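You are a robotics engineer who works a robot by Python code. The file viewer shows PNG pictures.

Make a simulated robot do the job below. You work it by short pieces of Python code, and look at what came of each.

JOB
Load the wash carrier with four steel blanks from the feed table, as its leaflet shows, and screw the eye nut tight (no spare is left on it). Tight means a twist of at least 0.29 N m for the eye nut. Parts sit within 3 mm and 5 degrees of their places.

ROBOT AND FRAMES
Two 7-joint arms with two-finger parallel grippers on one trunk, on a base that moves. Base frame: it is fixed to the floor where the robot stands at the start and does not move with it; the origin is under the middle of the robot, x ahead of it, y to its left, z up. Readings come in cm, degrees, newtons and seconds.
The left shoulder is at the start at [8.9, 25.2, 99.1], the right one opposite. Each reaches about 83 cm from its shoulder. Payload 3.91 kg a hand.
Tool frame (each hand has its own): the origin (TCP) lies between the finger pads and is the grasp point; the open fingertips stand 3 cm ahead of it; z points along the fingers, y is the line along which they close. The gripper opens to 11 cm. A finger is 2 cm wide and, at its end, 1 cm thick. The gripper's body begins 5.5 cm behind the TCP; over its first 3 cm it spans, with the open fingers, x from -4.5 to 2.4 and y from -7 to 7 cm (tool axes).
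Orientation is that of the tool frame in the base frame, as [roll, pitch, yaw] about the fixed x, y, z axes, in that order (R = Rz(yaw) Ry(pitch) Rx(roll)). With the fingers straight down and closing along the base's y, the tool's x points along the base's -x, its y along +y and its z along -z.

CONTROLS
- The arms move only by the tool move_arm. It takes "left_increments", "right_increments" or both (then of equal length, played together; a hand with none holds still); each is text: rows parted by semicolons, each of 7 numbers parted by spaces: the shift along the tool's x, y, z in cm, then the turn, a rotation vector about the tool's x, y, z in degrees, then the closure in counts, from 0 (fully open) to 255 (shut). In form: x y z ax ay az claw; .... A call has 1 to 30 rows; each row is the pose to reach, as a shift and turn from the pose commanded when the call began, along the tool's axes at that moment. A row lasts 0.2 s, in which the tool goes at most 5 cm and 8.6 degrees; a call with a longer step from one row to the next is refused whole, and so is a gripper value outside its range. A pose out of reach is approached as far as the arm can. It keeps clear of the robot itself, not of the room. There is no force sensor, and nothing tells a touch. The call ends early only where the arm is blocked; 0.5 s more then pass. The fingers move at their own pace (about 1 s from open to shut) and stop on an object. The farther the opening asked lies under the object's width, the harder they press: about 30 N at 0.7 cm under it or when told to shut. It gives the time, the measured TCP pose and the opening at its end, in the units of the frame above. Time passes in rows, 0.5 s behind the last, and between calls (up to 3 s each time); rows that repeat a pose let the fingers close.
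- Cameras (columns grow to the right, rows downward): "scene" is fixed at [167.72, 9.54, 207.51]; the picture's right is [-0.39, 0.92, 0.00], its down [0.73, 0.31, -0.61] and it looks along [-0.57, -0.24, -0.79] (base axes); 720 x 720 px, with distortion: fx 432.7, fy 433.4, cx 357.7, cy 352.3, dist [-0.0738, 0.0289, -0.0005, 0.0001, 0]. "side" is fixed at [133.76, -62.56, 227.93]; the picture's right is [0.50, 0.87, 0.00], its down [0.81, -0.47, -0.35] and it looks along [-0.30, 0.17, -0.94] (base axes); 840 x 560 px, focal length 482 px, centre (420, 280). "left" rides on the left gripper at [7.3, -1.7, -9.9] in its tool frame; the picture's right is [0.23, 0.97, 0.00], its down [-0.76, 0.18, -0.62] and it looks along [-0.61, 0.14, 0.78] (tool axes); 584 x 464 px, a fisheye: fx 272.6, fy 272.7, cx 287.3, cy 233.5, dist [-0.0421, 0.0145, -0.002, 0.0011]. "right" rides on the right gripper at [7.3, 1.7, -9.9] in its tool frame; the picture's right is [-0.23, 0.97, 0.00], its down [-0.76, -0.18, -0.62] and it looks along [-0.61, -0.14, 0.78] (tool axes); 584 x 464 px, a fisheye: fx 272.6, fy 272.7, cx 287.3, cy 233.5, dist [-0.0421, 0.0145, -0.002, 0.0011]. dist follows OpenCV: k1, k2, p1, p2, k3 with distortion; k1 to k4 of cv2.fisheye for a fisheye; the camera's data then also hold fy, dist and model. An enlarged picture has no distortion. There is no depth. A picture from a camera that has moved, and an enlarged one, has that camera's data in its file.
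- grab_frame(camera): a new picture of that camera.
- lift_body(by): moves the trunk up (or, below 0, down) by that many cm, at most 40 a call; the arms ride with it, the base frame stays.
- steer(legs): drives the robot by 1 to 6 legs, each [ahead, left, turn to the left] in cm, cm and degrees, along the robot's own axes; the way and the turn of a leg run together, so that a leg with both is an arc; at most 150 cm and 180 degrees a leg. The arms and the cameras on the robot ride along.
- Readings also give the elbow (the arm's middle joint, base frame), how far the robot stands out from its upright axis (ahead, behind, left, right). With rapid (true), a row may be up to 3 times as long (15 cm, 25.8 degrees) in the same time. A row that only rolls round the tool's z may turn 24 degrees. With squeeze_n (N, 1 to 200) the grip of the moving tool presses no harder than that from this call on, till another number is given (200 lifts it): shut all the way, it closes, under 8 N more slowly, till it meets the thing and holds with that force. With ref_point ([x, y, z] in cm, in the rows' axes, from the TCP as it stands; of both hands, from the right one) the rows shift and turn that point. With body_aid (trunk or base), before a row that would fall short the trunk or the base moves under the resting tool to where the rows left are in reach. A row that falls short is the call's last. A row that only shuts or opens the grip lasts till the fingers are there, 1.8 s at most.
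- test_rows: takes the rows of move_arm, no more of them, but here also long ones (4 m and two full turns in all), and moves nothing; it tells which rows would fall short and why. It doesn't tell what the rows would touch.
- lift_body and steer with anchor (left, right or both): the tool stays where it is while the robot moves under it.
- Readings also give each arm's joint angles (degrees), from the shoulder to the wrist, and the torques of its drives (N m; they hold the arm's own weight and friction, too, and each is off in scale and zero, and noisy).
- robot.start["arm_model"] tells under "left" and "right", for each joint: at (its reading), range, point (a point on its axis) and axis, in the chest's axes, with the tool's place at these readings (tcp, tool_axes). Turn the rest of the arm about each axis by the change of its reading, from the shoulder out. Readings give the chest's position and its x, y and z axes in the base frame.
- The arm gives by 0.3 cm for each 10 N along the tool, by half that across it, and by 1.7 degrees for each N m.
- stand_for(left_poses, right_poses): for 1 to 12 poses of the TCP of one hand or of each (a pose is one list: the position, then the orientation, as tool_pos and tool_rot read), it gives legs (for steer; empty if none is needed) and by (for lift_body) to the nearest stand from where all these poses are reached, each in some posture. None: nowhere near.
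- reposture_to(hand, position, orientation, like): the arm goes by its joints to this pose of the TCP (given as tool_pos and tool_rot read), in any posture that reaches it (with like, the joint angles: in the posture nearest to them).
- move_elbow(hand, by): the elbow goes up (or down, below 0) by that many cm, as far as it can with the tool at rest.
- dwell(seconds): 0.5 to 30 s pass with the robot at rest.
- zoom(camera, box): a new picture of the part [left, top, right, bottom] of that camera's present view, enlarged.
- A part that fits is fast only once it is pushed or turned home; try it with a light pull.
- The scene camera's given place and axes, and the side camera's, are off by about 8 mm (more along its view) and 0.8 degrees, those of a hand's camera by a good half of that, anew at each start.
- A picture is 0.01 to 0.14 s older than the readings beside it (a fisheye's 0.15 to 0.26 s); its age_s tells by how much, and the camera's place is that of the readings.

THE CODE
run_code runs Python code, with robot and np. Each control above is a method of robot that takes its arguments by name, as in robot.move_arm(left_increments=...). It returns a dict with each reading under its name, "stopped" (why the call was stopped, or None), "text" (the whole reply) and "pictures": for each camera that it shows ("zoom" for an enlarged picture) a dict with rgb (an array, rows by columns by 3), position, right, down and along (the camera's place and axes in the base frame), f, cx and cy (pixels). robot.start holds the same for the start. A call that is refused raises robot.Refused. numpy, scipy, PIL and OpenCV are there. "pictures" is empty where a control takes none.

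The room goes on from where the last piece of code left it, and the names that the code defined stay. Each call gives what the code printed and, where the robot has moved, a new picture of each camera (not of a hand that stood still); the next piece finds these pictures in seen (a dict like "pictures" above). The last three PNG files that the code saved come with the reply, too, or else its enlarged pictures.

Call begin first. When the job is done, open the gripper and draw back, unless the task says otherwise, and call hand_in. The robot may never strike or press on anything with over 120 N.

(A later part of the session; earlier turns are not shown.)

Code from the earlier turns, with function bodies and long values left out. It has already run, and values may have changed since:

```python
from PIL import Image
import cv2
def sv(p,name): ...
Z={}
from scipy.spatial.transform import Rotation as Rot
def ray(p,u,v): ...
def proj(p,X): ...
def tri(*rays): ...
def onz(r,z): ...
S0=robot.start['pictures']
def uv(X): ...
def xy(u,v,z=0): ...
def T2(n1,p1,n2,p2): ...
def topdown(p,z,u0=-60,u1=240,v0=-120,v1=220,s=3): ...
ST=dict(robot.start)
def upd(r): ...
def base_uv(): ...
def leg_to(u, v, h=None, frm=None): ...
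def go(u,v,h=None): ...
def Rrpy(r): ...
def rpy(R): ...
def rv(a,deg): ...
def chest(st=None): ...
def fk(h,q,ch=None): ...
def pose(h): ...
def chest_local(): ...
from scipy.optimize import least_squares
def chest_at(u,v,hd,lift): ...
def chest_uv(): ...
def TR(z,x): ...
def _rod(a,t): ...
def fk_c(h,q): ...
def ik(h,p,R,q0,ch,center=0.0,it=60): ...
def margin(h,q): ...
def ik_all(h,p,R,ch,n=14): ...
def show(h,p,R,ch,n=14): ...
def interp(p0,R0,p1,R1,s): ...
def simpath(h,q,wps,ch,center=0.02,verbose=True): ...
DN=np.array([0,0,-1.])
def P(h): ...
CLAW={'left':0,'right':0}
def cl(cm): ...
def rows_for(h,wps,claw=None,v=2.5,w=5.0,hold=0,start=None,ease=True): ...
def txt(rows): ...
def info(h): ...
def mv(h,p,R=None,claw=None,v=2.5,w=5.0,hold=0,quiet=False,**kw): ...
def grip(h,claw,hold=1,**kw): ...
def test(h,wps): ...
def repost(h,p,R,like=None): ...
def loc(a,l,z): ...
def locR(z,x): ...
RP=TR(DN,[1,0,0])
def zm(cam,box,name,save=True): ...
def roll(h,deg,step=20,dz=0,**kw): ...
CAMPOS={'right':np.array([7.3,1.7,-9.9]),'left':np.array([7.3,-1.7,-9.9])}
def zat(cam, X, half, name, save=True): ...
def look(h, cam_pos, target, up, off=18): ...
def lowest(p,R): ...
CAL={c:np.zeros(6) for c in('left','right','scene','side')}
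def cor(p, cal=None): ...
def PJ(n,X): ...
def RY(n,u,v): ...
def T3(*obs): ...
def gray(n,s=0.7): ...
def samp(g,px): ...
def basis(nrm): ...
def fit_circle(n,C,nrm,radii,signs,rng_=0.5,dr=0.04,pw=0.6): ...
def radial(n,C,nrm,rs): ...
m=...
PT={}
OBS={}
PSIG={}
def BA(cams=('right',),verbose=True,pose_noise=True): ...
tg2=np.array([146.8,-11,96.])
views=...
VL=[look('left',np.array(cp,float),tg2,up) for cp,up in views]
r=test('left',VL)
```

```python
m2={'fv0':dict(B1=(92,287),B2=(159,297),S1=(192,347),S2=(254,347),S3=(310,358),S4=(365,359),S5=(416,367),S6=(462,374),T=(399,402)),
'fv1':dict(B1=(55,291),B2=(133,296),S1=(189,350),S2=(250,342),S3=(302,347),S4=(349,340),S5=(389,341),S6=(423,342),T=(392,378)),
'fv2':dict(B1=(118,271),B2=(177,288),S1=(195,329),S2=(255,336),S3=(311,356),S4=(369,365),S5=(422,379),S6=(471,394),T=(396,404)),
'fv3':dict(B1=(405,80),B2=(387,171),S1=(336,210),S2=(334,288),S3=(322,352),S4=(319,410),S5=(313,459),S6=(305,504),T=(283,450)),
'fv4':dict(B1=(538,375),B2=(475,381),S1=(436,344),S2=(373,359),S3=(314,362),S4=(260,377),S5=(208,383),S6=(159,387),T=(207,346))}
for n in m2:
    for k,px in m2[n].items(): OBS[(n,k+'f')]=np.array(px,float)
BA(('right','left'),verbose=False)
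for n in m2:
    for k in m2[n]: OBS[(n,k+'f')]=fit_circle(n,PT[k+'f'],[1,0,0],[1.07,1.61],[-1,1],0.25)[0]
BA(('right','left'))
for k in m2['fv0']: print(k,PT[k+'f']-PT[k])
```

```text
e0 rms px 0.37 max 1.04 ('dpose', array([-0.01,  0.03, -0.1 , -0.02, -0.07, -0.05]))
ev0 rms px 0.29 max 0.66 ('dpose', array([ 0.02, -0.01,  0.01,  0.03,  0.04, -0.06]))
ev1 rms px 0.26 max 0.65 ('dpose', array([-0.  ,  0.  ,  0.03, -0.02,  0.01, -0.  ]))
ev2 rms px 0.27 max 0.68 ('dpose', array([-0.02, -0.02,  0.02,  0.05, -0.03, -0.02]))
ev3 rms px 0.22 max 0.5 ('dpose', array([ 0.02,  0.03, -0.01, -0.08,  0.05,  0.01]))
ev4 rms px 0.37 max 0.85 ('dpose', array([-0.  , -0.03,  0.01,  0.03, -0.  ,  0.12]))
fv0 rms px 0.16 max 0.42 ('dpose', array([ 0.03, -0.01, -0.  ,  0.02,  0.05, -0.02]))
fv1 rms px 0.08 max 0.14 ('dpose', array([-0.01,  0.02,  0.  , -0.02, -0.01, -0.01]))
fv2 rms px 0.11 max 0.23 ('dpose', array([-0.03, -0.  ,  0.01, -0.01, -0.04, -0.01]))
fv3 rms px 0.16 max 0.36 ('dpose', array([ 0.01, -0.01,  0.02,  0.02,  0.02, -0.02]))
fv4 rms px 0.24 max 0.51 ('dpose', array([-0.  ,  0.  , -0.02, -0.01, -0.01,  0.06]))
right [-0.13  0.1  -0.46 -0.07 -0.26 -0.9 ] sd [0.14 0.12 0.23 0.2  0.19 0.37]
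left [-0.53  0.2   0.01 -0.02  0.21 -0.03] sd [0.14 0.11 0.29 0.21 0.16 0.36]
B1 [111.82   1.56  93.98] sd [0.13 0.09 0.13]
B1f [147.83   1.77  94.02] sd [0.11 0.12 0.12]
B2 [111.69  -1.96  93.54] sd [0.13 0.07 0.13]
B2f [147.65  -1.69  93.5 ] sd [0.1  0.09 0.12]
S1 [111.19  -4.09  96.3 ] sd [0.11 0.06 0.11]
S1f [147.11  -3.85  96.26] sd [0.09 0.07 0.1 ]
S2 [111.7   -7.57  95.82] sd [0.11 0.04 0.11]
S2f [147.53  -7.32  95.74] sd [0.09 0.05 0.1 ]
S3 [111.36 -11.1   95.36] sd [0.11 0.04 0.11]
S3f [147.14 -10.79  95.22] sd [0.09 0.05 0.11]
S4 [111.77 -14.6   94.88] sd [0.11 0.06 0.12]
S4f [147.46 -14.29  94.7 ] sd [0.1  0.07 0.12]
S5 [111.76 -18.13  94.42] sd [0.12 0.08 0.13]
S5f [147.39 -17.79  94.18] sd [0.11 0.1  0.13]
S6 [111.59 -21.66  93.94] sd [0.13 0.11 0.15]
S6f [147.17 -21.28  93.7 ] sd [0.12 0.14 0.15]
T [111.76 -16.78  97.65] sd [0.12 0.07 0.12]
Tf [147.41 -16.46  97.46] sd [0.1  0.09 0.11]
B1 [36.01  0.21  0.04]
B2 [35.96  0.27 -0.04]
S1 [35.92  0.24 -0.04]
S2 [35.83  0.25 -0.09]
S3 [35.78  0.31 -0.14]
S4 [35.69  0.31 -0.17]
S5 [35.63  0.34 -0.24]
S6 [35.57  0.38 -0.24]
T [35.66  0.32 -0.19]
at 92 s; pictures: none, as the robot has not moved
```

```python
import inspect
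TK=list(m2['fv0'])
def extra(pt):
    out=[]
    if 'Tf' in pt:
        D=np.array([pt[k+'f']-pt[k] for k in TK]); Dm=D.mean(0); out.append((D-Dm).ravel()/0.02); out.append([Dm[2]/0.05])
    if 'pA' in pt and 'post' in pt:
        pg=np.array([pt[k] for k in('pA','pB','pC','pD')]); c=pg.mean(0)
        out.append((pg[:,2]-c[2])/0.01); out.append((pt['post'][:2]-c[:2])/0.02)
        d=pg[:,:2]-c[:2]; 
        for i in range(4): out.append((d[(i+1)%4]-np.array([d[i][1],-d[i][0]]))/0.01)
    return np.concatenate(out) if out else np.zeros(0)
def BA(cams=('right','left'),verbose=True,pose_noise=True,pts=True):
    keys=sorted({k for _,k in OBS}); keys=[k for k in keys if sum(1 for (n,kk) in OBS if kk==k)>=2]
    pics=sorted({n for n,k in OBS if k in keys}); hp=[n for n in pics if Z[n]['cam'] in CAMPOS] if pose_noise else []
    grp={n:[k for (nn,k) in OBS if nn==n and k in keys] for n in pics}
    for k in keys:
        if k not in PT: PT[k]=T3(*[(n,OBS[(n,kk)]) for (n,kk) in OBS if kk==k])[0]
    nc=len(cams)*6; npnt=3*len(keys)
    x0=np.r_[np.concatenate([CAL[c] for c in cams]),np.concatenate([PT[k] for k in keys]),np.zeros(6*len(hp))]
    def res(x,rep=False):
        cal=dict(CAL); 
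        for i,c in enumerate(cams): cal[c]=x[6*i:6*i+6]
        pt={k:x[nc+3*i:nc+3*i+3] for i,k in enumerate(keys)}; out=[extra(pt)]
        for n in pics:
            d=cal[Z[n]['cam']].copy()
            if n in hp: j=nc+npnt+6*hp.index(n); d=d+x[j:j+6]; out.append(x[j:j+6]/np.array([.04,.04,.04,.07,.07,.07]))
            e=proj(cor(Z[n],d),np.array([pt[k] for k in grp[n]]))-np.array([OBS[(n,k)] for k in grp[n]])
            out.append(e.ravel()/PSIG.get(n,0.4))
            if rep: print(n,'rms px',np.sqrt((e**2).mean()).round(2),'max',np.abs(e).max().round(2),(x[j:j+6]) if n in hp else '')
        for c in cams: out.append(cal[c]/(np.array([.4,.4,.4,.4,.4,.4]) if c in CAMPOS else np.array([1,1,1,.8,.8,.8])))
        return np.concatenate(out)
    r=least_squares(res,x0,loss='soft_l1',f_scale=2.0,max_nfev=30)
    for i,c in enumerate(cams): CAL[c]=r.x[6*i:6*i+6]
    for i,k in enumerate(keys): PT[k]=r.x[nc+3*i:nc+3*i+3]
    if verbose:
        res(r.x,True); sd=np.sqrt(np.diag(np.linalg.inv(r.jac.T@r.jac)))
        for i,c in enumerate(cams): print(c,CAL[c],'sd',sd[6*i:6*i+6])
        for i,k in enumerate(keys):
            if pts is True or k in pts: print(k,PT[k],'sd',sd[nc+3*i:nc+3*i+3])
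BA()
print(PT['Tf']-PT['T'])
```

```text
e0 rms px 0.17 max 0.36 [-0.03  0.07 -0.25 -0.04 -0.14 -0.1 ]
ev0 rms px 0.14 max 0.27 [ 0.03 -0.03  0.03  0.08  0.07 -0.07]
ev1 rms px 0.1 max 0.2 [ 0.01  0.01  0.03 -0.04  0.03  0.  ]
ev2 rms px 0.17 max 0.32 [-0.03 -0.04  0.04  0.07 -0.04 -0.04]
ev3 rms px 0.16 max 0.33 [ 0.02  0.03 -0.02 -0.1   0.05  0.05]
ev4 rms px 0.2 max 0.49 [-0.   -0.02  0.01  0.01 -0.01  0.3 ]
fv0 rms px 0.13 max 0.33 [ 0.03 -0.   -0.01  0.02  0.04 -0.02]
fv1 rms px 0.1 max 0.15 [-0.01  0.03 -0.01 -0.06 -0.01 -0.02]
fv2 rms px 0.12 max 0.27 [-0.03 -0.01  0.04  0.   -0.04 -0.02]
fv3 rms px 0.11 max 0.22 [-0.   -0.01  0.03  0.03  0.01 -0.03]
fv4 rms px 0.16 max 0.31 [ 0.01 -0.01 -0.05  0.01 -0.01  0.11]
right [-0.35  0.07 -0.13 -0.4  -0.1  -0.05] sd [0.11 0.08 0.17 0.13 0.14 0.17]
left [-0.54  0.16 -0.02 -0.03  0.22 -0.25] sd [0.09 0.07 0.16 0.13 0.12 0.17]
B1 [112.04   1.49  94.08] sd [0.08 0.07 0.08]
B1f [147.8    1.77  94.07] sd [0.07 0.07 0.08]
B2 [111.89  -1.99  93.59] sd [0.08 0.06 0.08]
B2f [147.65  -1.7   93.57] sd [0.07 0.06 0.08]
S1 [111.35  -4.13  96.32] sd [0.08 0.05 0.07]
S1f [147.11  -3.85  96.3 ] sd [0.07 0.05 0.07]
S2 [111.8   -7.59  95.82] sd [0.08 0.04 0.07]
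S2f [147.56  -7.32  95.8 ] sd [0.06 0.04 0.07]
S3 [111.43 -11.07  95.32] sd [0.08 0.04 0.07]
S3f [147.19 -10.78  95.3 ] sd [0.07 0.04 0.07]
S4 [111.78 -14.54  94.81] sd [0.08 0.04 0.08]
S4f [147.53 -14.26  94.79] sd [0.07 0.04 0.08]
S5 [111.73 -18.03  94.31] sd [0.08 0.06 0.08]
S5f [147.49 -17.75  94.28] sd [0.07 0.06 0.08]
S6 [111.52 -21.52  93.81] sd [0.08 0.07 0.09]
S6f [147.27 -21.23  93.78] sd [0.07 0.08 0.09]
T [111.73 -16.73  97.55] sd [0.08 0.05 0.07]
Tf [147.49 -16.44  97.53] sd [0.07 0.05 0.07]
[35.76  0.29 -0.02]
at 92 s; pictures: none, as the robot has not moved
```

```python
AX=(PT['Tf']-PT['T']); LEN=np.linalg.norm(AX); AX[2]=0; AX/=np.linalg.norm(AX)
def RG(tilt): # tilt>0: fingers lean to point towards +v
    return rv(AX,tilt)@TR(DN,AX)
mv('left',(150,-4,118),RP,w=6)
go(122,39,-100)
cT=(PT['T']+PT['Tf'])/2; Rg=RG(8); print(cT,Rg[:,2])
pr,Rr=look('right',np.array([88,-10,113.]),(129,-15,101),(0,0,1),off=14); print(pr,lowest(pr,Rr))
test('left',[(cT-10*Rg[:,2],Rg),(cT-2*Rg[:,2],Rg)]); test('right',[(pr,Rr)])
pr2,Rr2=look('right',np.array([88,-8,110.]),(129,-15,101),(0,0,-1),off=30); print(pr2,lowest(pr2,Rr2))
show('right',pr2,Rr2,chest_uv())
info('right')
```

```text
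left tcp [149.94  -3.98 117.89] z [ 0.01  0.   -1.  ] x [1.   0.   0.01] open 11.01 elb [173.  15. 129.] q [ 114.   41.  -83.   95.  100. -104.  -34.]
base uv [ 122.1   39.  -100.1]
[129.61 -16.58  97.54] [-0.    0.14 -0.99]
[ 97.75  -9.48 105.33] 101.03977797385255
every row is in reach
every row is in reach
[ 99.78 -11.74 108.76] 105.99958788944866
    [ 93.  42. -79.  84. -59.  64. 123.] m 49 elb [ 73.  18. 120.] wr [ 86.  -9. 122.]
    [ 78.  37. -55.  84. 105. -76. -52.] m 39 elb [ 75.  18. 114.] wr [ 86.  -9. 122.]
    [-54. 146.  48.  84. -12.  47.  94.] m 1 elb [ 75.  17. 133.] wr [ 86.  -9. 122.]
    [-66. 140.  68.  84. 147. -51. -71.] m 0 elb [ 73.  18. 128.] wr [ 86.  -9. 122.]
right tcp [ 80.84  -3.43 112.96] z [ 0.78 -0.38 -0.5 ] x [ 0.39 -0.33  0.86] open 11.02 elb [ 64.  35. 120.] q [ 78.  72. -62.  93. -44.  64. -59.]
at 100 s; pictures: scene, right, left, side
```

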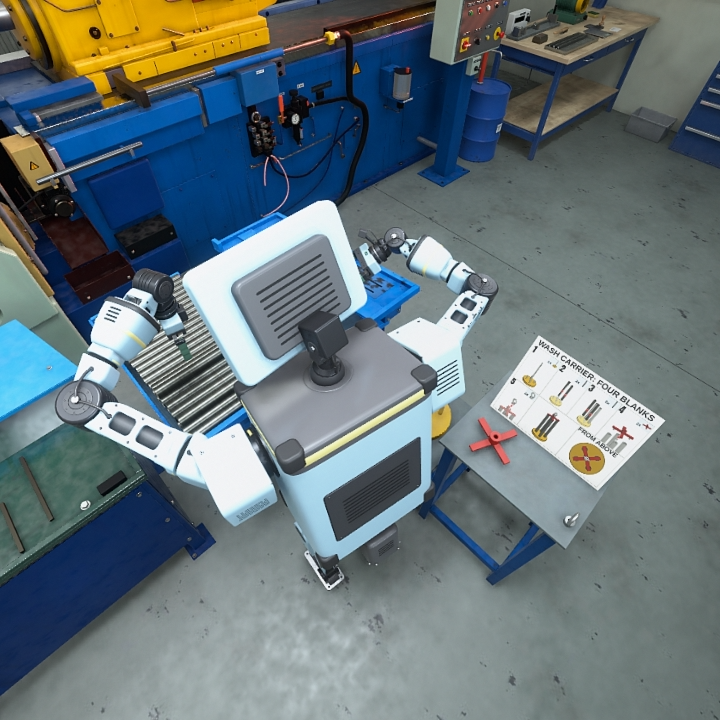

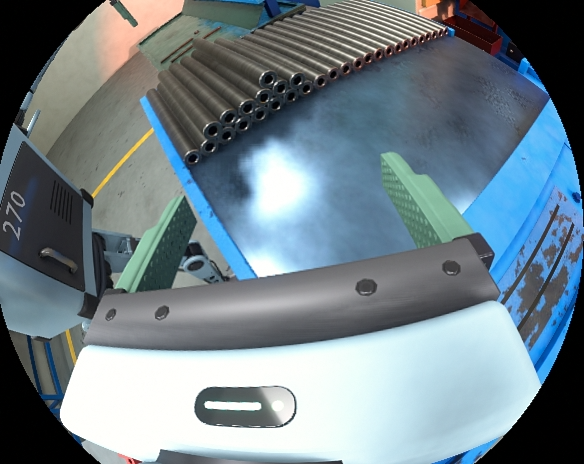

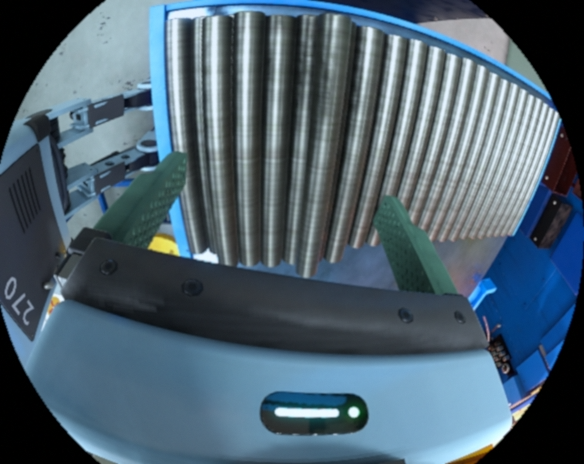

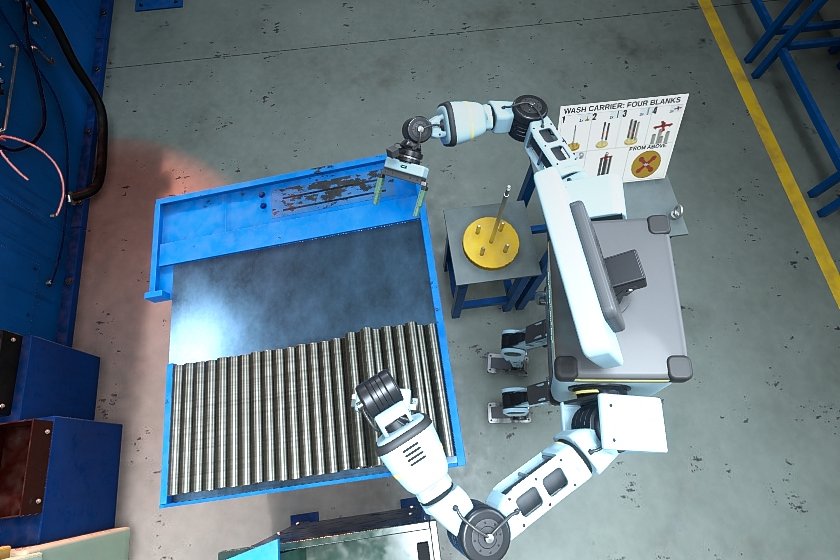

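```python
mv('left',cT-12*Rg[:,2],Rg,claw=cl(4.6))
pa,Ra=look('right',np.array([86,-6,120.]),(129,-15,101),(0,-1,0),off=20)
pb,Rb=look('right',np.array([88,-10,112.]),(129,-15,101),(0,0,-1),off=30)
pc,Rc_=look('right',np.array([90,-12,104.]),(129,-15,100),(0,0,-1),off=33)
print(lowest(pa,Ra),lowest(pb,Rb),lowest(pc,Rc_),pc)
r=test('right',[(pa,Ra),(pb,Rb),(pc,Rc_)])
if 'every row' in r['text']:
    mv('right',pa,Ra,w=6); mv('right',pb,Rb,w=6); mv('right',pc,Rc_,hold=2)
mv('left',cT-7.5*Rg[:,2],Rg,hold=2)
zat('right',cT+[0,0,5],9,'g0'); zat('left',cT+[0,0,3],5,'g1')
```

```text
left tcp [129.62 -18.42 109.62] z [-0.    0.14 -0.99] x [1.   0.01 0.  ] open 4.58 elb [153.  -1. 126.] q [ 105.   26.  -86.   70.   97. -100.  -35.]
109.41331610754304 107.35375075422331 100.70538426745874 [102.12 -14.64 103.48]
every row is in reach
right tcp [ 97.85  -4.71 116.6 ] z [ 0.79 -0.51 -0.35] x [-0.47 -0.86  0.21] open 11.02 elb [ 65.  31. 122.] q [ 94.  66. -80. 117. -58.  28.  40.]
right tcp [ 99.82 -13.31 110.12] z [ 0.71 -0.09 -0.7 ] x [-0.7   0.09 -0.71] open 11.02 elb [ 74.  16. 125.] q [106.  38. -96.  78. -46.  62. 115.]
right tcp [102.07 -14.48 103.44] z [ 0.77 -0.06 -0.63] x [-0.63  0.05 -0.78] open 11.02 elb [ 76.  15. 121.] q [ 97.  34. -95.  70. -42.  60. 103.]
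left tcp [129.56 -17.51 104.97] z [-0.    0.14 -0.99] x [ 1.    0.01 -0.  ] open 4.58 elb [153.  -0. 123.] q [101.  27. -88.  73.  95. -95. -34.]
at 110 s; pictures: scene, right, left, side, g0.png, g1.png
```

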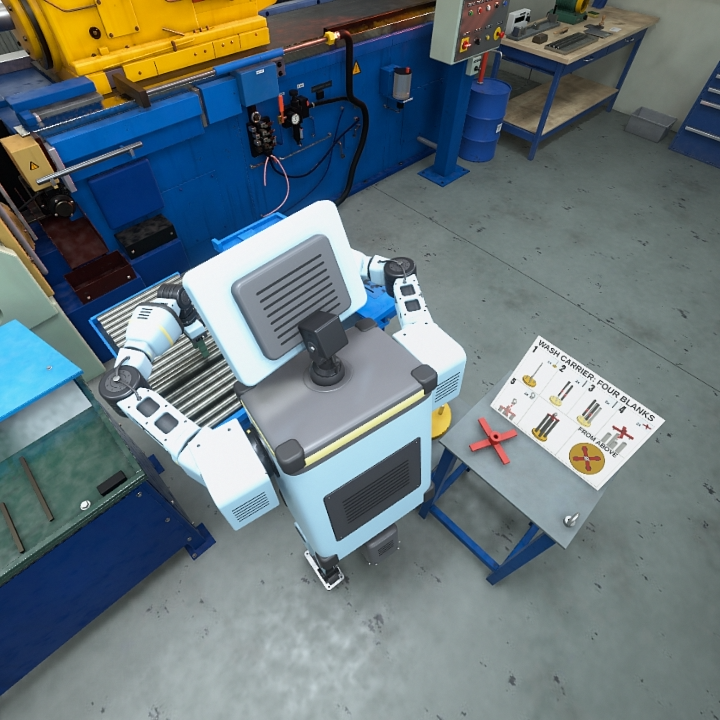

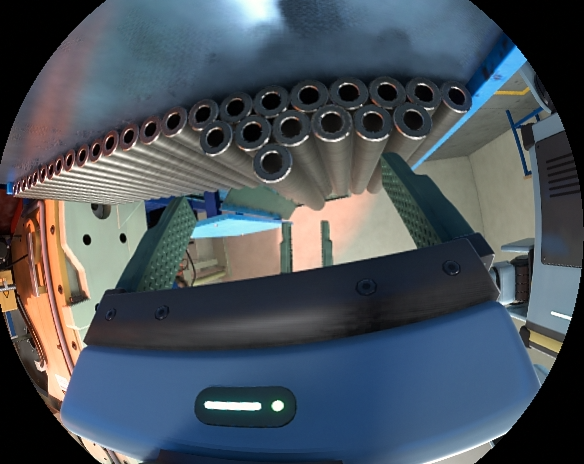

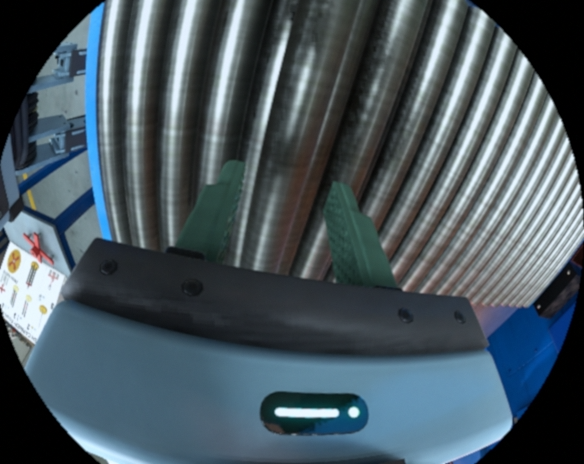

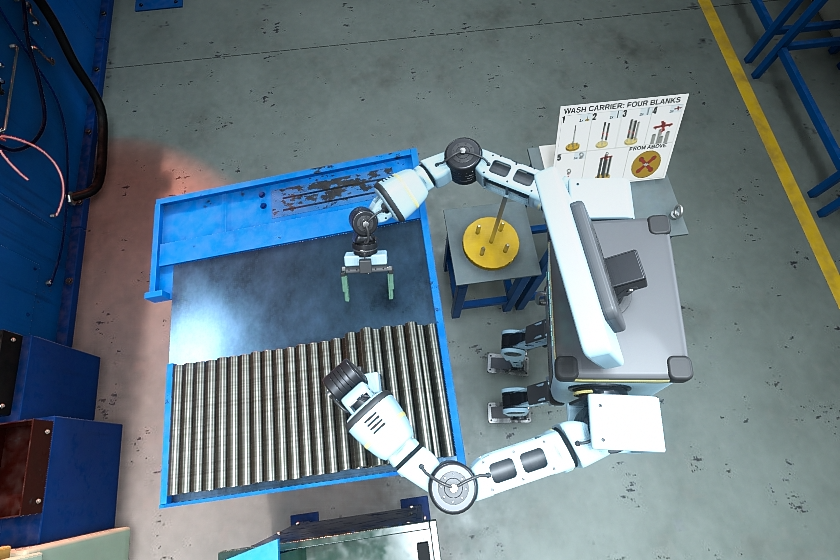

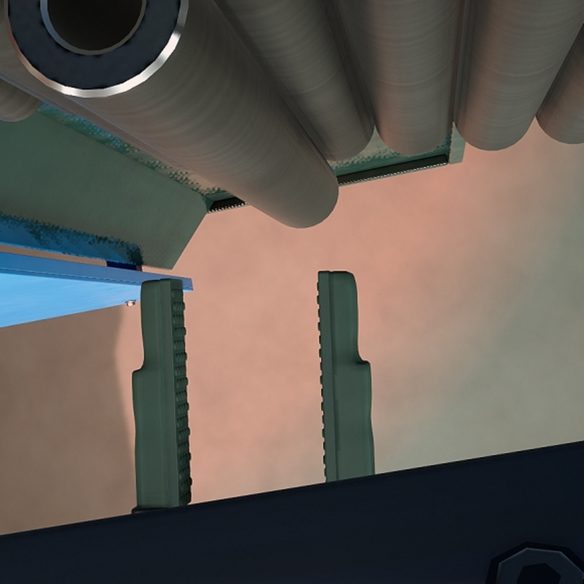

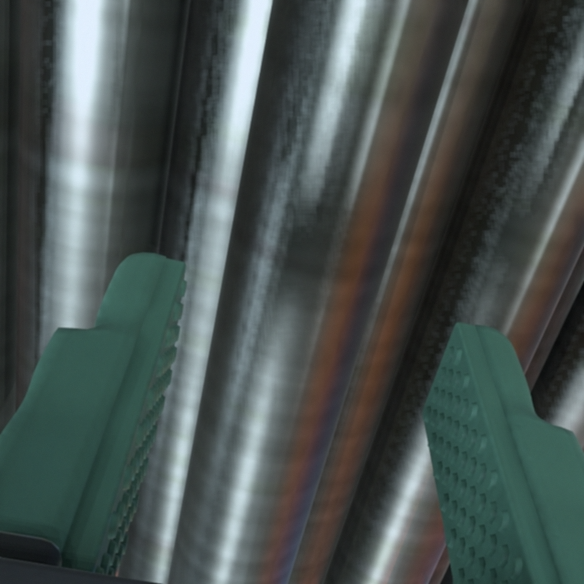

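```python
def rect(n,O,e1,e2,h1,h2,s=50):
    # e1 -> picture right, e2 -> picture up
    a=np.arange(-h1,h1,1/s); b=np.arange(h2,-h2,-1/s); A,B=np.meshgrid(a,b)
    X=np.array(O,float)+A.reshape(-1,1)*np.array(e1,float)+B.reshape(-1,1)*np.array(e2,float)
    px=PJ(n,X).astype(np.float32).reshape(A.shape+(2,))
    im=cv2.remap(Z[n]['rgb'],px[...,0],px[...,1],cv2.INTER_CUBIC)
    def to(Xs):
        Xs=np.atleast_2d(Xs)-np.array(O,float); return np.stack([(Xs@np.array(e1,float)+h1)*s,(h2-Xs@np.array(e2,float))*s],1)
    return im,to
def poly(im,px,col=(255,255,0),closed=True):
    cv2.polylines(im,[np.round(np.array(px)*16).astype(np.int32)],closed,col,1,cv2.LINE_AA,4)
def circ(C,nrm,r,n=48):
    a,b=basis(nrm); t=np.linspace(0,2*np.pi,n,endpoint=False); return np.array(C)+r*(np.outer(np.cos(t),a)+np.outer(np.sin(t),b))
def bright(im,g=0.6): return (255*(im/255.)**g).astype(np.uint8)
def section(n,name,tubes=None,xoff=-1.0,h=6):
    p,R=P('left'); o=ST['left_opening']/2; O=p+xoff*R[:,0]+1.5*R[:,2]
    im,to=rect(n,O,[0,-1,0],[0,0,1],h,h,60); im=bright(im)
    for s in(-1,1): poly(im,to([p+R@[xoff,s*y,z] for y,z in[(o,-3),(o,3),(o+1,3),(o+1,0)]]),closed=False)
    for k in (tubes or TK):
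        c=PT[k]+AX*((O-PT[k])@AX); poly(im,to(circ(c,AX,1.75)),(255,0,255))
    Image.fromarray(im).save(name+'.png')
section('g0','sec',h=8)
print(fit_circle('g0',PT['T'],[1,0,0],[1.07,1.61],[-1,1],0.3)[1],PT['T'])
```

```text
[111.73 -16.65  97.61] [111.73 -16.73  97.55]
at 110 s; pictures: sec.png
```

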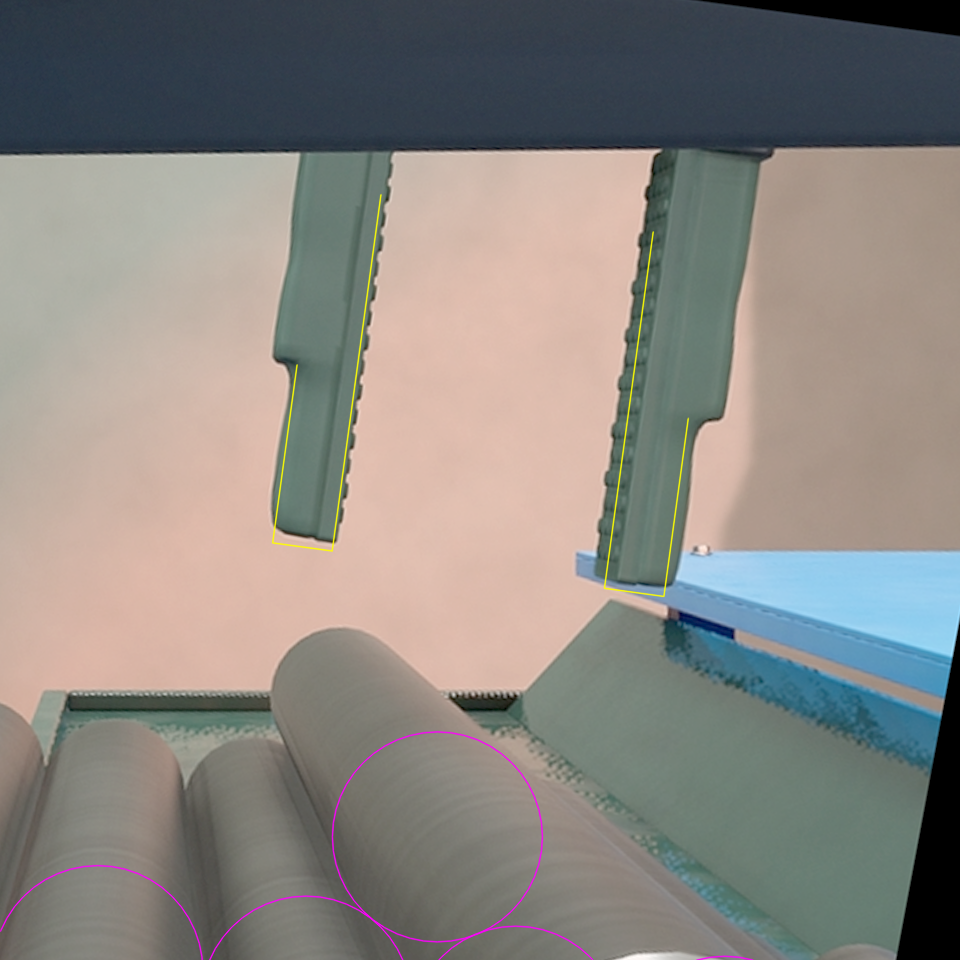

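```python
mv('left',cT-3.5*Rg[:,2],Rg,v=1.0,quiet=True)
mv('left',cT-1.85*Rg[:,2],Rg,v=0.4,hold=2)
p,R=P('left'); print('tube centre in tool',R.T@(cT-p),ST['left_joint torques'])
zat('right',cT+[0,0,1],6,'g0',save=False); section('g0','sec',h=5)
```

```text
left tcp [129.69 -16.62  99.45] z [ 0.    0.14 -0.99] x [1.   0.02 0.01] open 4.58 elb [154.  -0. 121.] q [ 97.  28. -90.  74.  93. -90. -32.]
tube centre in tool [-0.09  0.24  1.9 ] [21.8, 1.21, 8.36, 1.05, 0.18, -0.06, 0.03]
at 113 s; pictures: scene, left, side, sec.png
```

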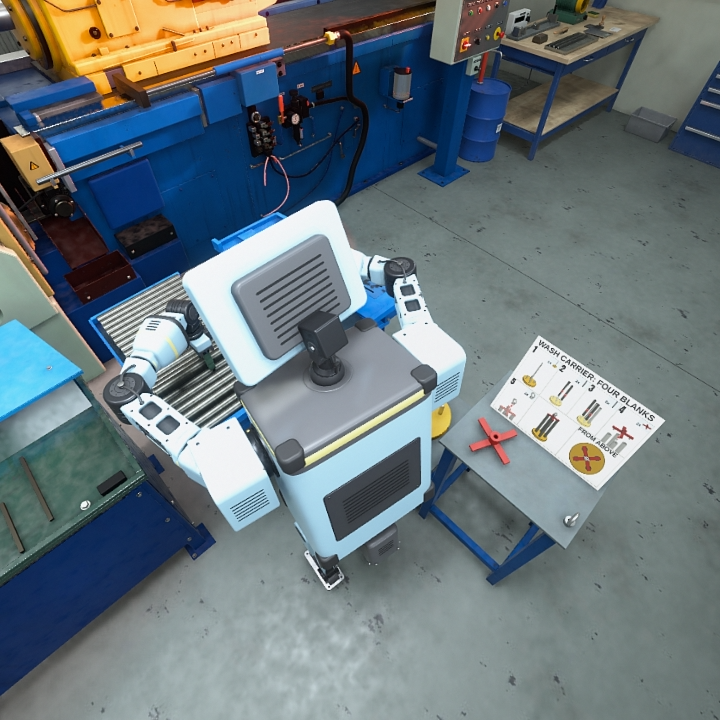

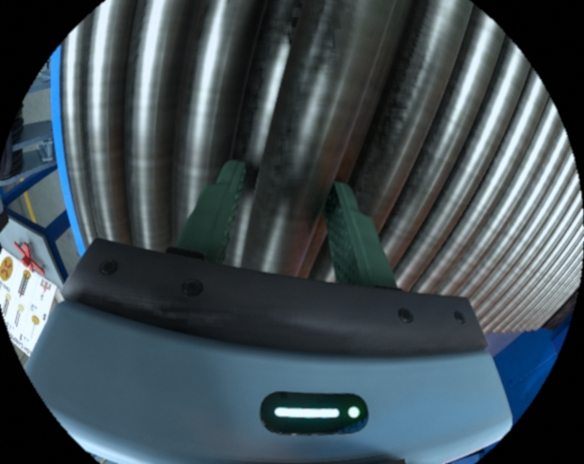

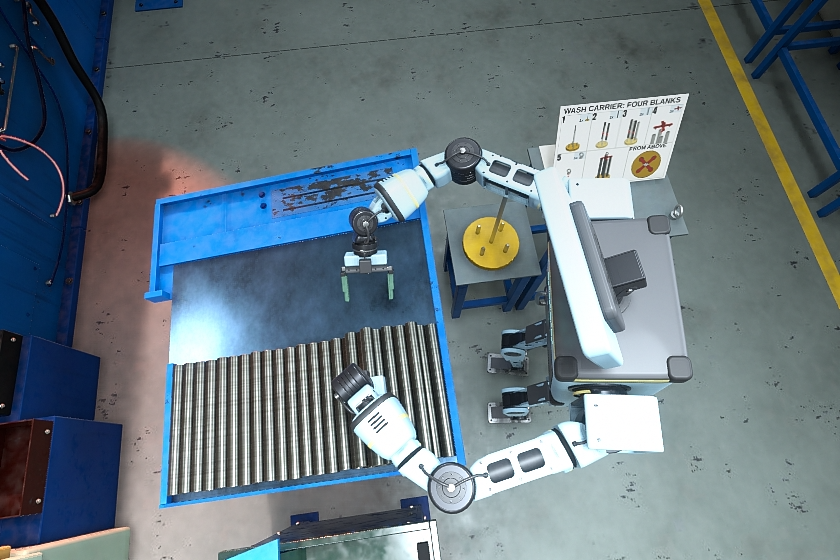

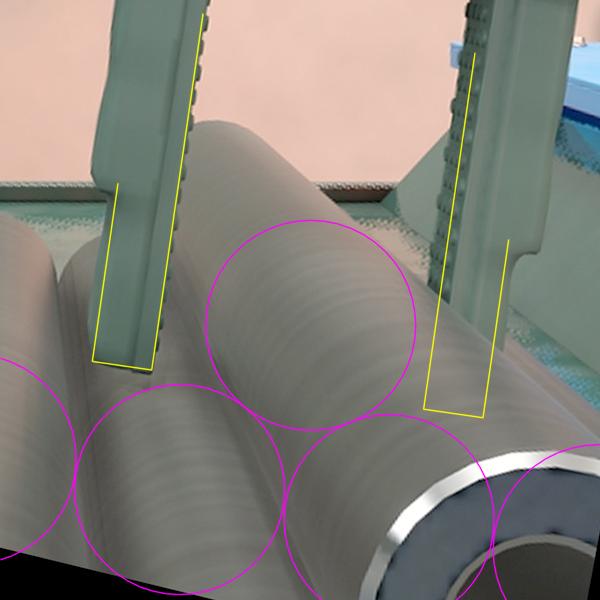

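```python
def fine(h,p,R,tol=0.08,tola=0.3,n=3,**kw):
    for i in range(n):
        pe,Re=P(h); e=np.linalg.norm(pe-p); ea=np.degrees(Rot.from_matrix(Re.T@R).magnitude())
        if e<tol and ea<tola: break
        mv(h,p,R,v=0.5,w=1.5,hold=2,quiet=True,**kw)
    pe,Re=P(h); print(h,'err',pe-p,'rot',np.degrees(Rot.from_matrix(Re@R.T).as_rotvec()))
fine('left',cT-1.8*Rg[:,2],Rg)
tq0=np.array(ST['left_joint torques'])
grip('left',255,hold=2)
p,R=P('left'); print('tube centre in tool',R.T@(cT-p))
mv('left',p-2.0*Rg[:,2],R,v=0.4,hold=3)
print(tq0,ST['left_joint torques'])
zat('right',(118,-16,99),9,'g0')
```

```text
left err [ 0.01 -0.05 -0.09] rot [0.2  0.1  0.24]
left opening 3.49
tube centre in tool [-0.04  0.12  1.85]
!! off by 1.09 0.5
clock: 117.9
left_tool_pos: [112.93, -65.79, 102.44]
left_tool_rot: [-172.1, 0.2, -22.1]
left_opening: 0.0
left_joint angles: [98.9, 27.1, -88.8, 73.2, 93.7, -93.0, -33.2]
left_joint torques: [10.34, 0.37, 1.42, 0.93, -0.57, 0.73, 0.03]
left_elbow: [141.31, -59.64, 122.09]
right_tool_pos: [88.67, -52.56, 103.24]
right_tool_rot: [180.0, 51.0, 153.0]
right_opening: 11.02
right_joint angles: [96.3, 3
left tcp [129.57 -17.11 102.44] z [-0.    0.14 -0.99] x [ 1.    0.01 -0.  ] open 0.0 elb [153.  -0. 122.] q [ 99.  27. -89.  73.  94. -93. -33.]
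Traceback (most recent call last):
  File "code34", line 12, in <module>
    mv('left',p-2.0*Rg[:,2],R,v=0.4,hold=3)
    ~~^^^^^^^^^^^^^^^^^^^^^^^^^^^^^^^^^^^^^
  File "code14", line 34, in mv
    print('!! off by',round(e,2),round(ea,1)); print(r['text'][:400]); info(h); raise RuntimeError('move fell short')
                                                                                ^^^^^^^^^^^^^^^^^^^^^^^^^^^^^^^^^^^^^
RuntimeError: move fell short
at 118 s; pictures: scene, left, side
```

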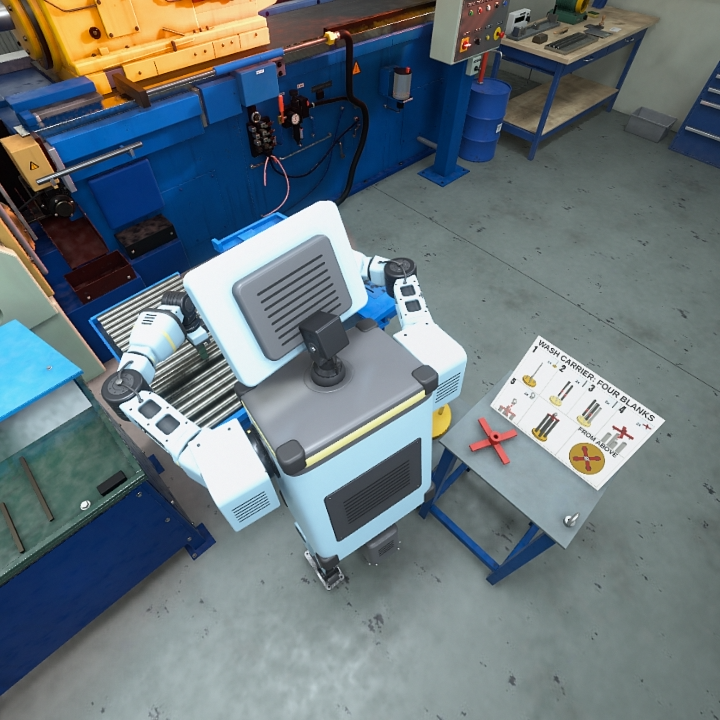

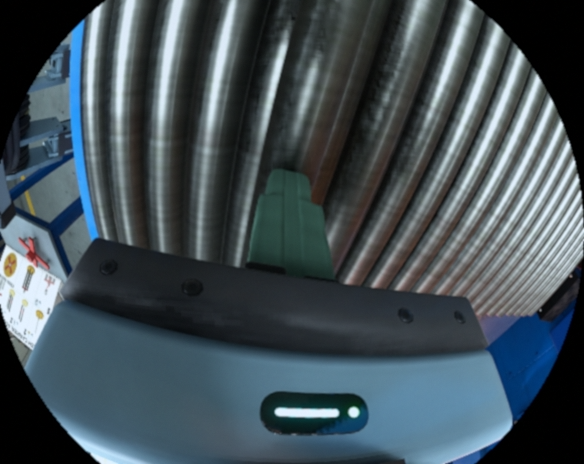

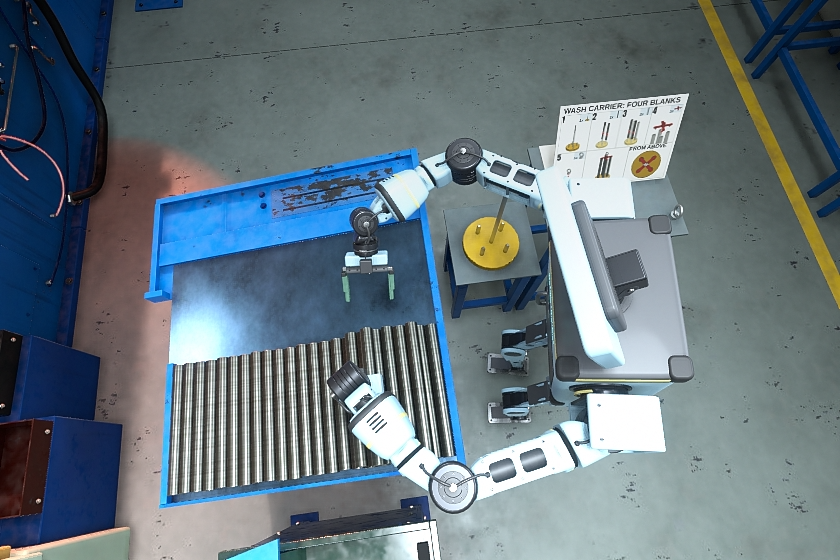

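```python
r=upd(robot.move_arm(left_increments='0 0 -0.7 0 0 0 255; 0 0 -1.5 0 0 0 255; 0 0 -2.5 0 0 0 255; 0 0 -3.5 0 0 0 255; 0 0 -3.5 0 0 0 255'))
info('left'); print(ST['left_joint torques'])
zat('right',(112,-13,96),9,'g2')
for k in ['T','S3','S4','S5','S6']: print(k,fit_circle('g2',PT[k],[1,0,0],[1.07,1.61],[-1,1],0.4)[1]-PT[k])
zm('side',[320,300,470,400],'y2')
a=Z['y2']['rgb'].astype(int);b=Z['z2']['rgb'].astype(int)
Image.fromarray(np.concatenate([a[80:300],b[80:300]],0).astype(np.uint8)).save('cmp.png')
```

```text
left tcp [129.67 -17.84 104.69] z [-0.    0.14 -0.99] x [ 1.    0.01 -0.  ] open 0.0 elb [153.  -0. 123.] q [101.  27. -87.  72.  95. -96. -34.]
[21.59, 0.46, 7.9, 1.17, 0.11, -0.09, -0.02]
T [ 0.   -0.11 -0.03]
S3 [ 0.   -0.12 -0.03]
S4 [ 0.   -0.1  -0.04]
S5 [ 0.   -0.11 -0.05]
S6 [ 0.   -0.13 -0.06]
at 119 s; pictures: scene, left, side, g2.png, y2.png, cmp.png
```

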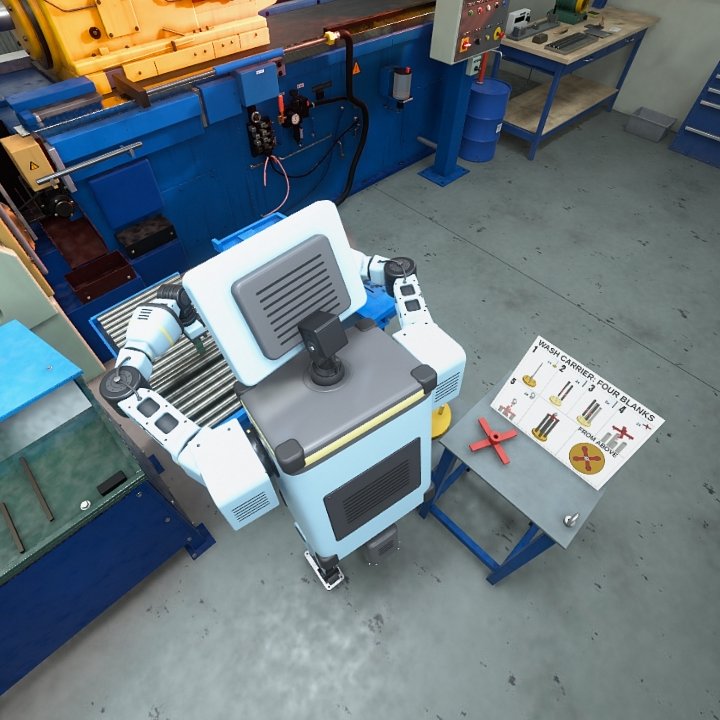

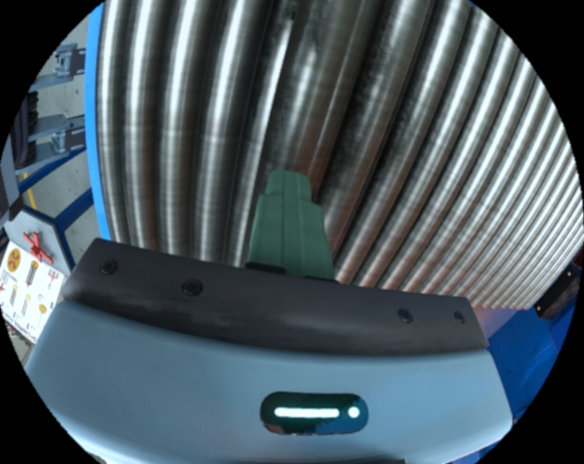

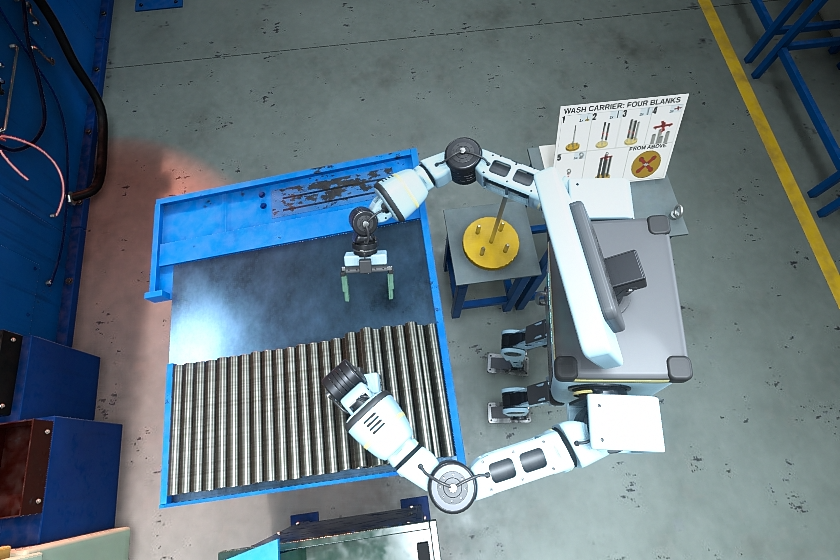

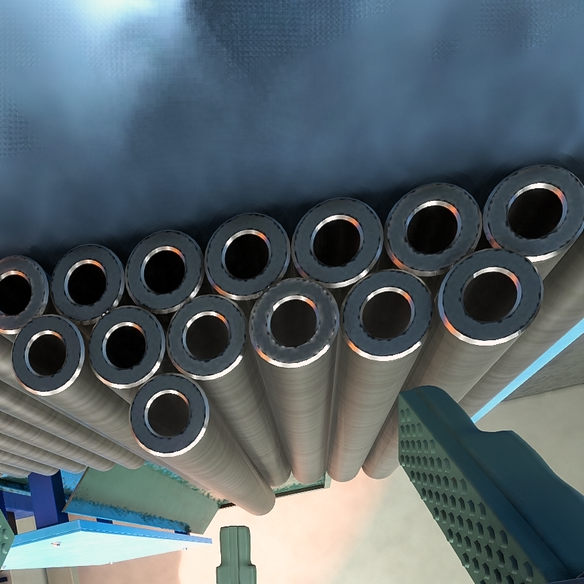

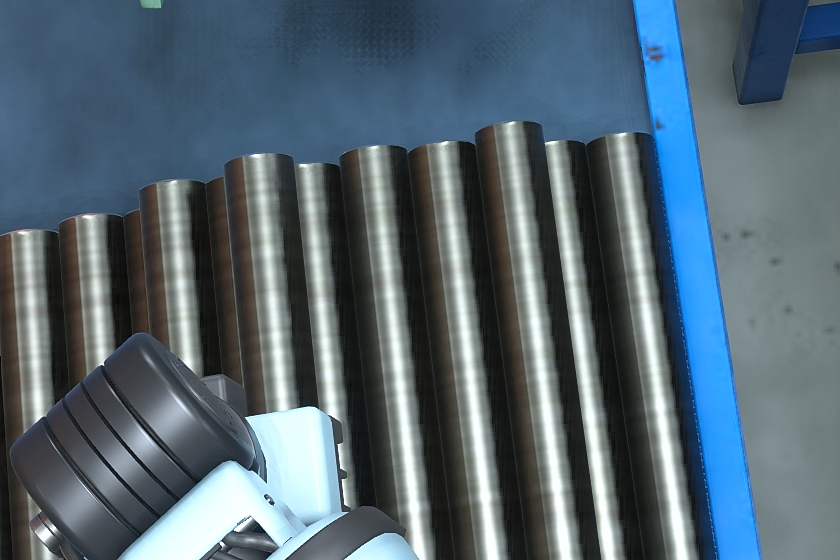

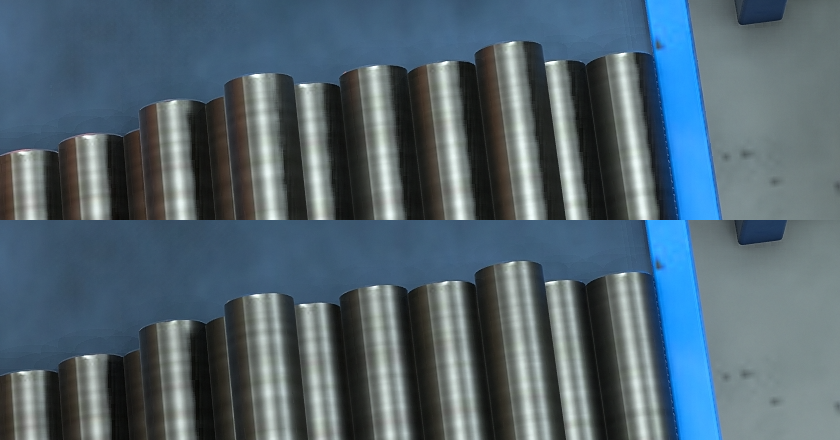

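```python
CMD={}
def sync(h,n=1):
    ps=[P(h)]
    CMD[h]=ps[0]
def blend(h,g=0.3):
    CMD[h]=interp(*CMD[h],*P(h),g)
def mv(h,p,R=None,claw=None,v=2.5,w=5.0,hold=0,quiet=False,free=True,tol=1.0,**kw):
    p=np.array(p,float); p0,R0=CMD[h]; R=R0 if R is None else R
    ang=np.degrees(Rot.from_matrix(R0.T@R).magnitude()); d=np.linalg.norm(p-p0)
    k=int(np.ceil(max(d/v,ang/w,1)/(29-hold)))
    for i in range(1,k+1):
        pi,Ri=interp(p0,R0,p,R,i/k)
        r=upd(robot.move_arm(**{h+'_increments':txt(rows_for(h,[(pi,Ri)],claw,v,w,hold if i==k else 0,start=CMD[h])[:30])},**kw))
        if claw is not None: CLAW[h]=claw
        CMD[h]=(pi,Ri)
        pe,Re=P(h); e=np.linalg.norm(pe-pi); ea=np.degrees(Rot.from_matrix(Re.T@Ri).magnitude())
        if r.get('stopped') or e>tol or ea>3*tol:
            print('!! off by',pe-pi,round(ea,1)); print(r['text'][:200]); info(h)
            if r.get('stopped'): sync(h)
            raise RuntimeError('move fell short')
    if free and hold>=2: blend(h)
    if not quiet: info(h)
    return r
def err(h):
    pe,Re=P(h); p,R=CMD[h]; return pe-p,np.degrees(Rot.from_matrix(Re@R.T).as_rotvec())
def force(h,tq0):
    q=np.array(ST[h+'_joint angles']); pp,RR,pts,axs=fk(h,q,chest_uv()); J=np.cross(axs,pp-pts)/100
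    dt=np.array(ST[h+'_joint torques'])-tq0
    return np.linalg.lstsq(J,dt,rcond=None)[0]   # force the hand exerts on the world
def tq(h): return np.array(ST[h+'_joint torques'])
sync('left');sync('right')
cE=PT['T']+AX*5
mv('left',cE-7*Rg[:,2],Rg,claw=cl(4.6),hold=4)
mv('left',cE-3.5*Rg[:,2],Rg,v=1,hold=2)
mv('left',cE-1.8*Rg[:,2],Rg,v=0.5,hold=2); print(err('left'))
t0=tq('left')
grip('left',255,hold=2); print(err('left'),force('left',t0))
def endpos(k='T',ref=('S3','S6'),nm='g3'):
    zat('right',(112,-13,96),9,nm,save=False)
    d=np.mean([fit_circle(nm,PT[j],[1,0,0],[1.07,1.61],[-1,1],0.3)[1]-PT[j] for j in ref],0)
    return fit_circle(nm,PT[k]+d,[1,0,0],[1.07,1.61],[-1,1],0.7)[1]-PT[k]-d
for i in range(1,5):
    mv('left',cE-(1.8+0.3*i)*Rg[:,2],Rg,v=0.3,hold=1,quiet=True,free=False,tol=2)
    print(i,'err',err('left')[0],'F',force('left',t0),'open',ST['left_opening'],'end',endpos())
sv(Z['g3'],'g3.png')
```

```text
left tcp [116.64 -17.44 104.46] z [-0.    0.14 -0.99] x [ 1.    0.01 -0.  ] open 4.6 elb [141.  -0. 123.] q [101.   5. -87.  51.  94. -95. -33.]
left tcp [116.85 -17.04 100.92] z [-0.    0.14 -0.99] x [ 1.    0.01 -0.  ] open 4.6 elb [141.  -1. 121.] q [ 98.   6. -90.  52.  94. -92. -33.]
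left tcp [116.62 -16.95  99.4 ] z [ 0.    0.14 -0.99] x [1.   0.01 0.  ] open 4.6 elb [141.  -1. 121.] q [ 97.   6. -90.  53.  92. -90. -32.]
(array([-0.07, -0.01,  0.05]), array([-0.07, -0.14,  0.03]))
left opening 3.52
(array([0.  , 0.09, 0.08]), array([-0.07, -0.04, -0.27])) [ 0.15 -2.04 -2.25]
1 err [-0.03  0.13 -0.2 ] F [ 2.41 -1.07  5.61] open 3.52 end [0.   0.02 0.03]
2 err [-0.06  0.15 -0.45] F [-0.65 -4.05  6.79] open 3.49 end [ 0.   -0.01  0.01]
3 err [-0.12  0.09 -0.23] F [-1.3  -2.22  7.82] open 3.46 end [ 0.   -0.04  0.02]
4 err [ 0.09  0.12 -0.4 ] F [-3.03 -2.47  6.54] open 3.46 end [ 0.   -0.05  0.04]
at 127 s; pictures: scene, left, side, g3.png
```

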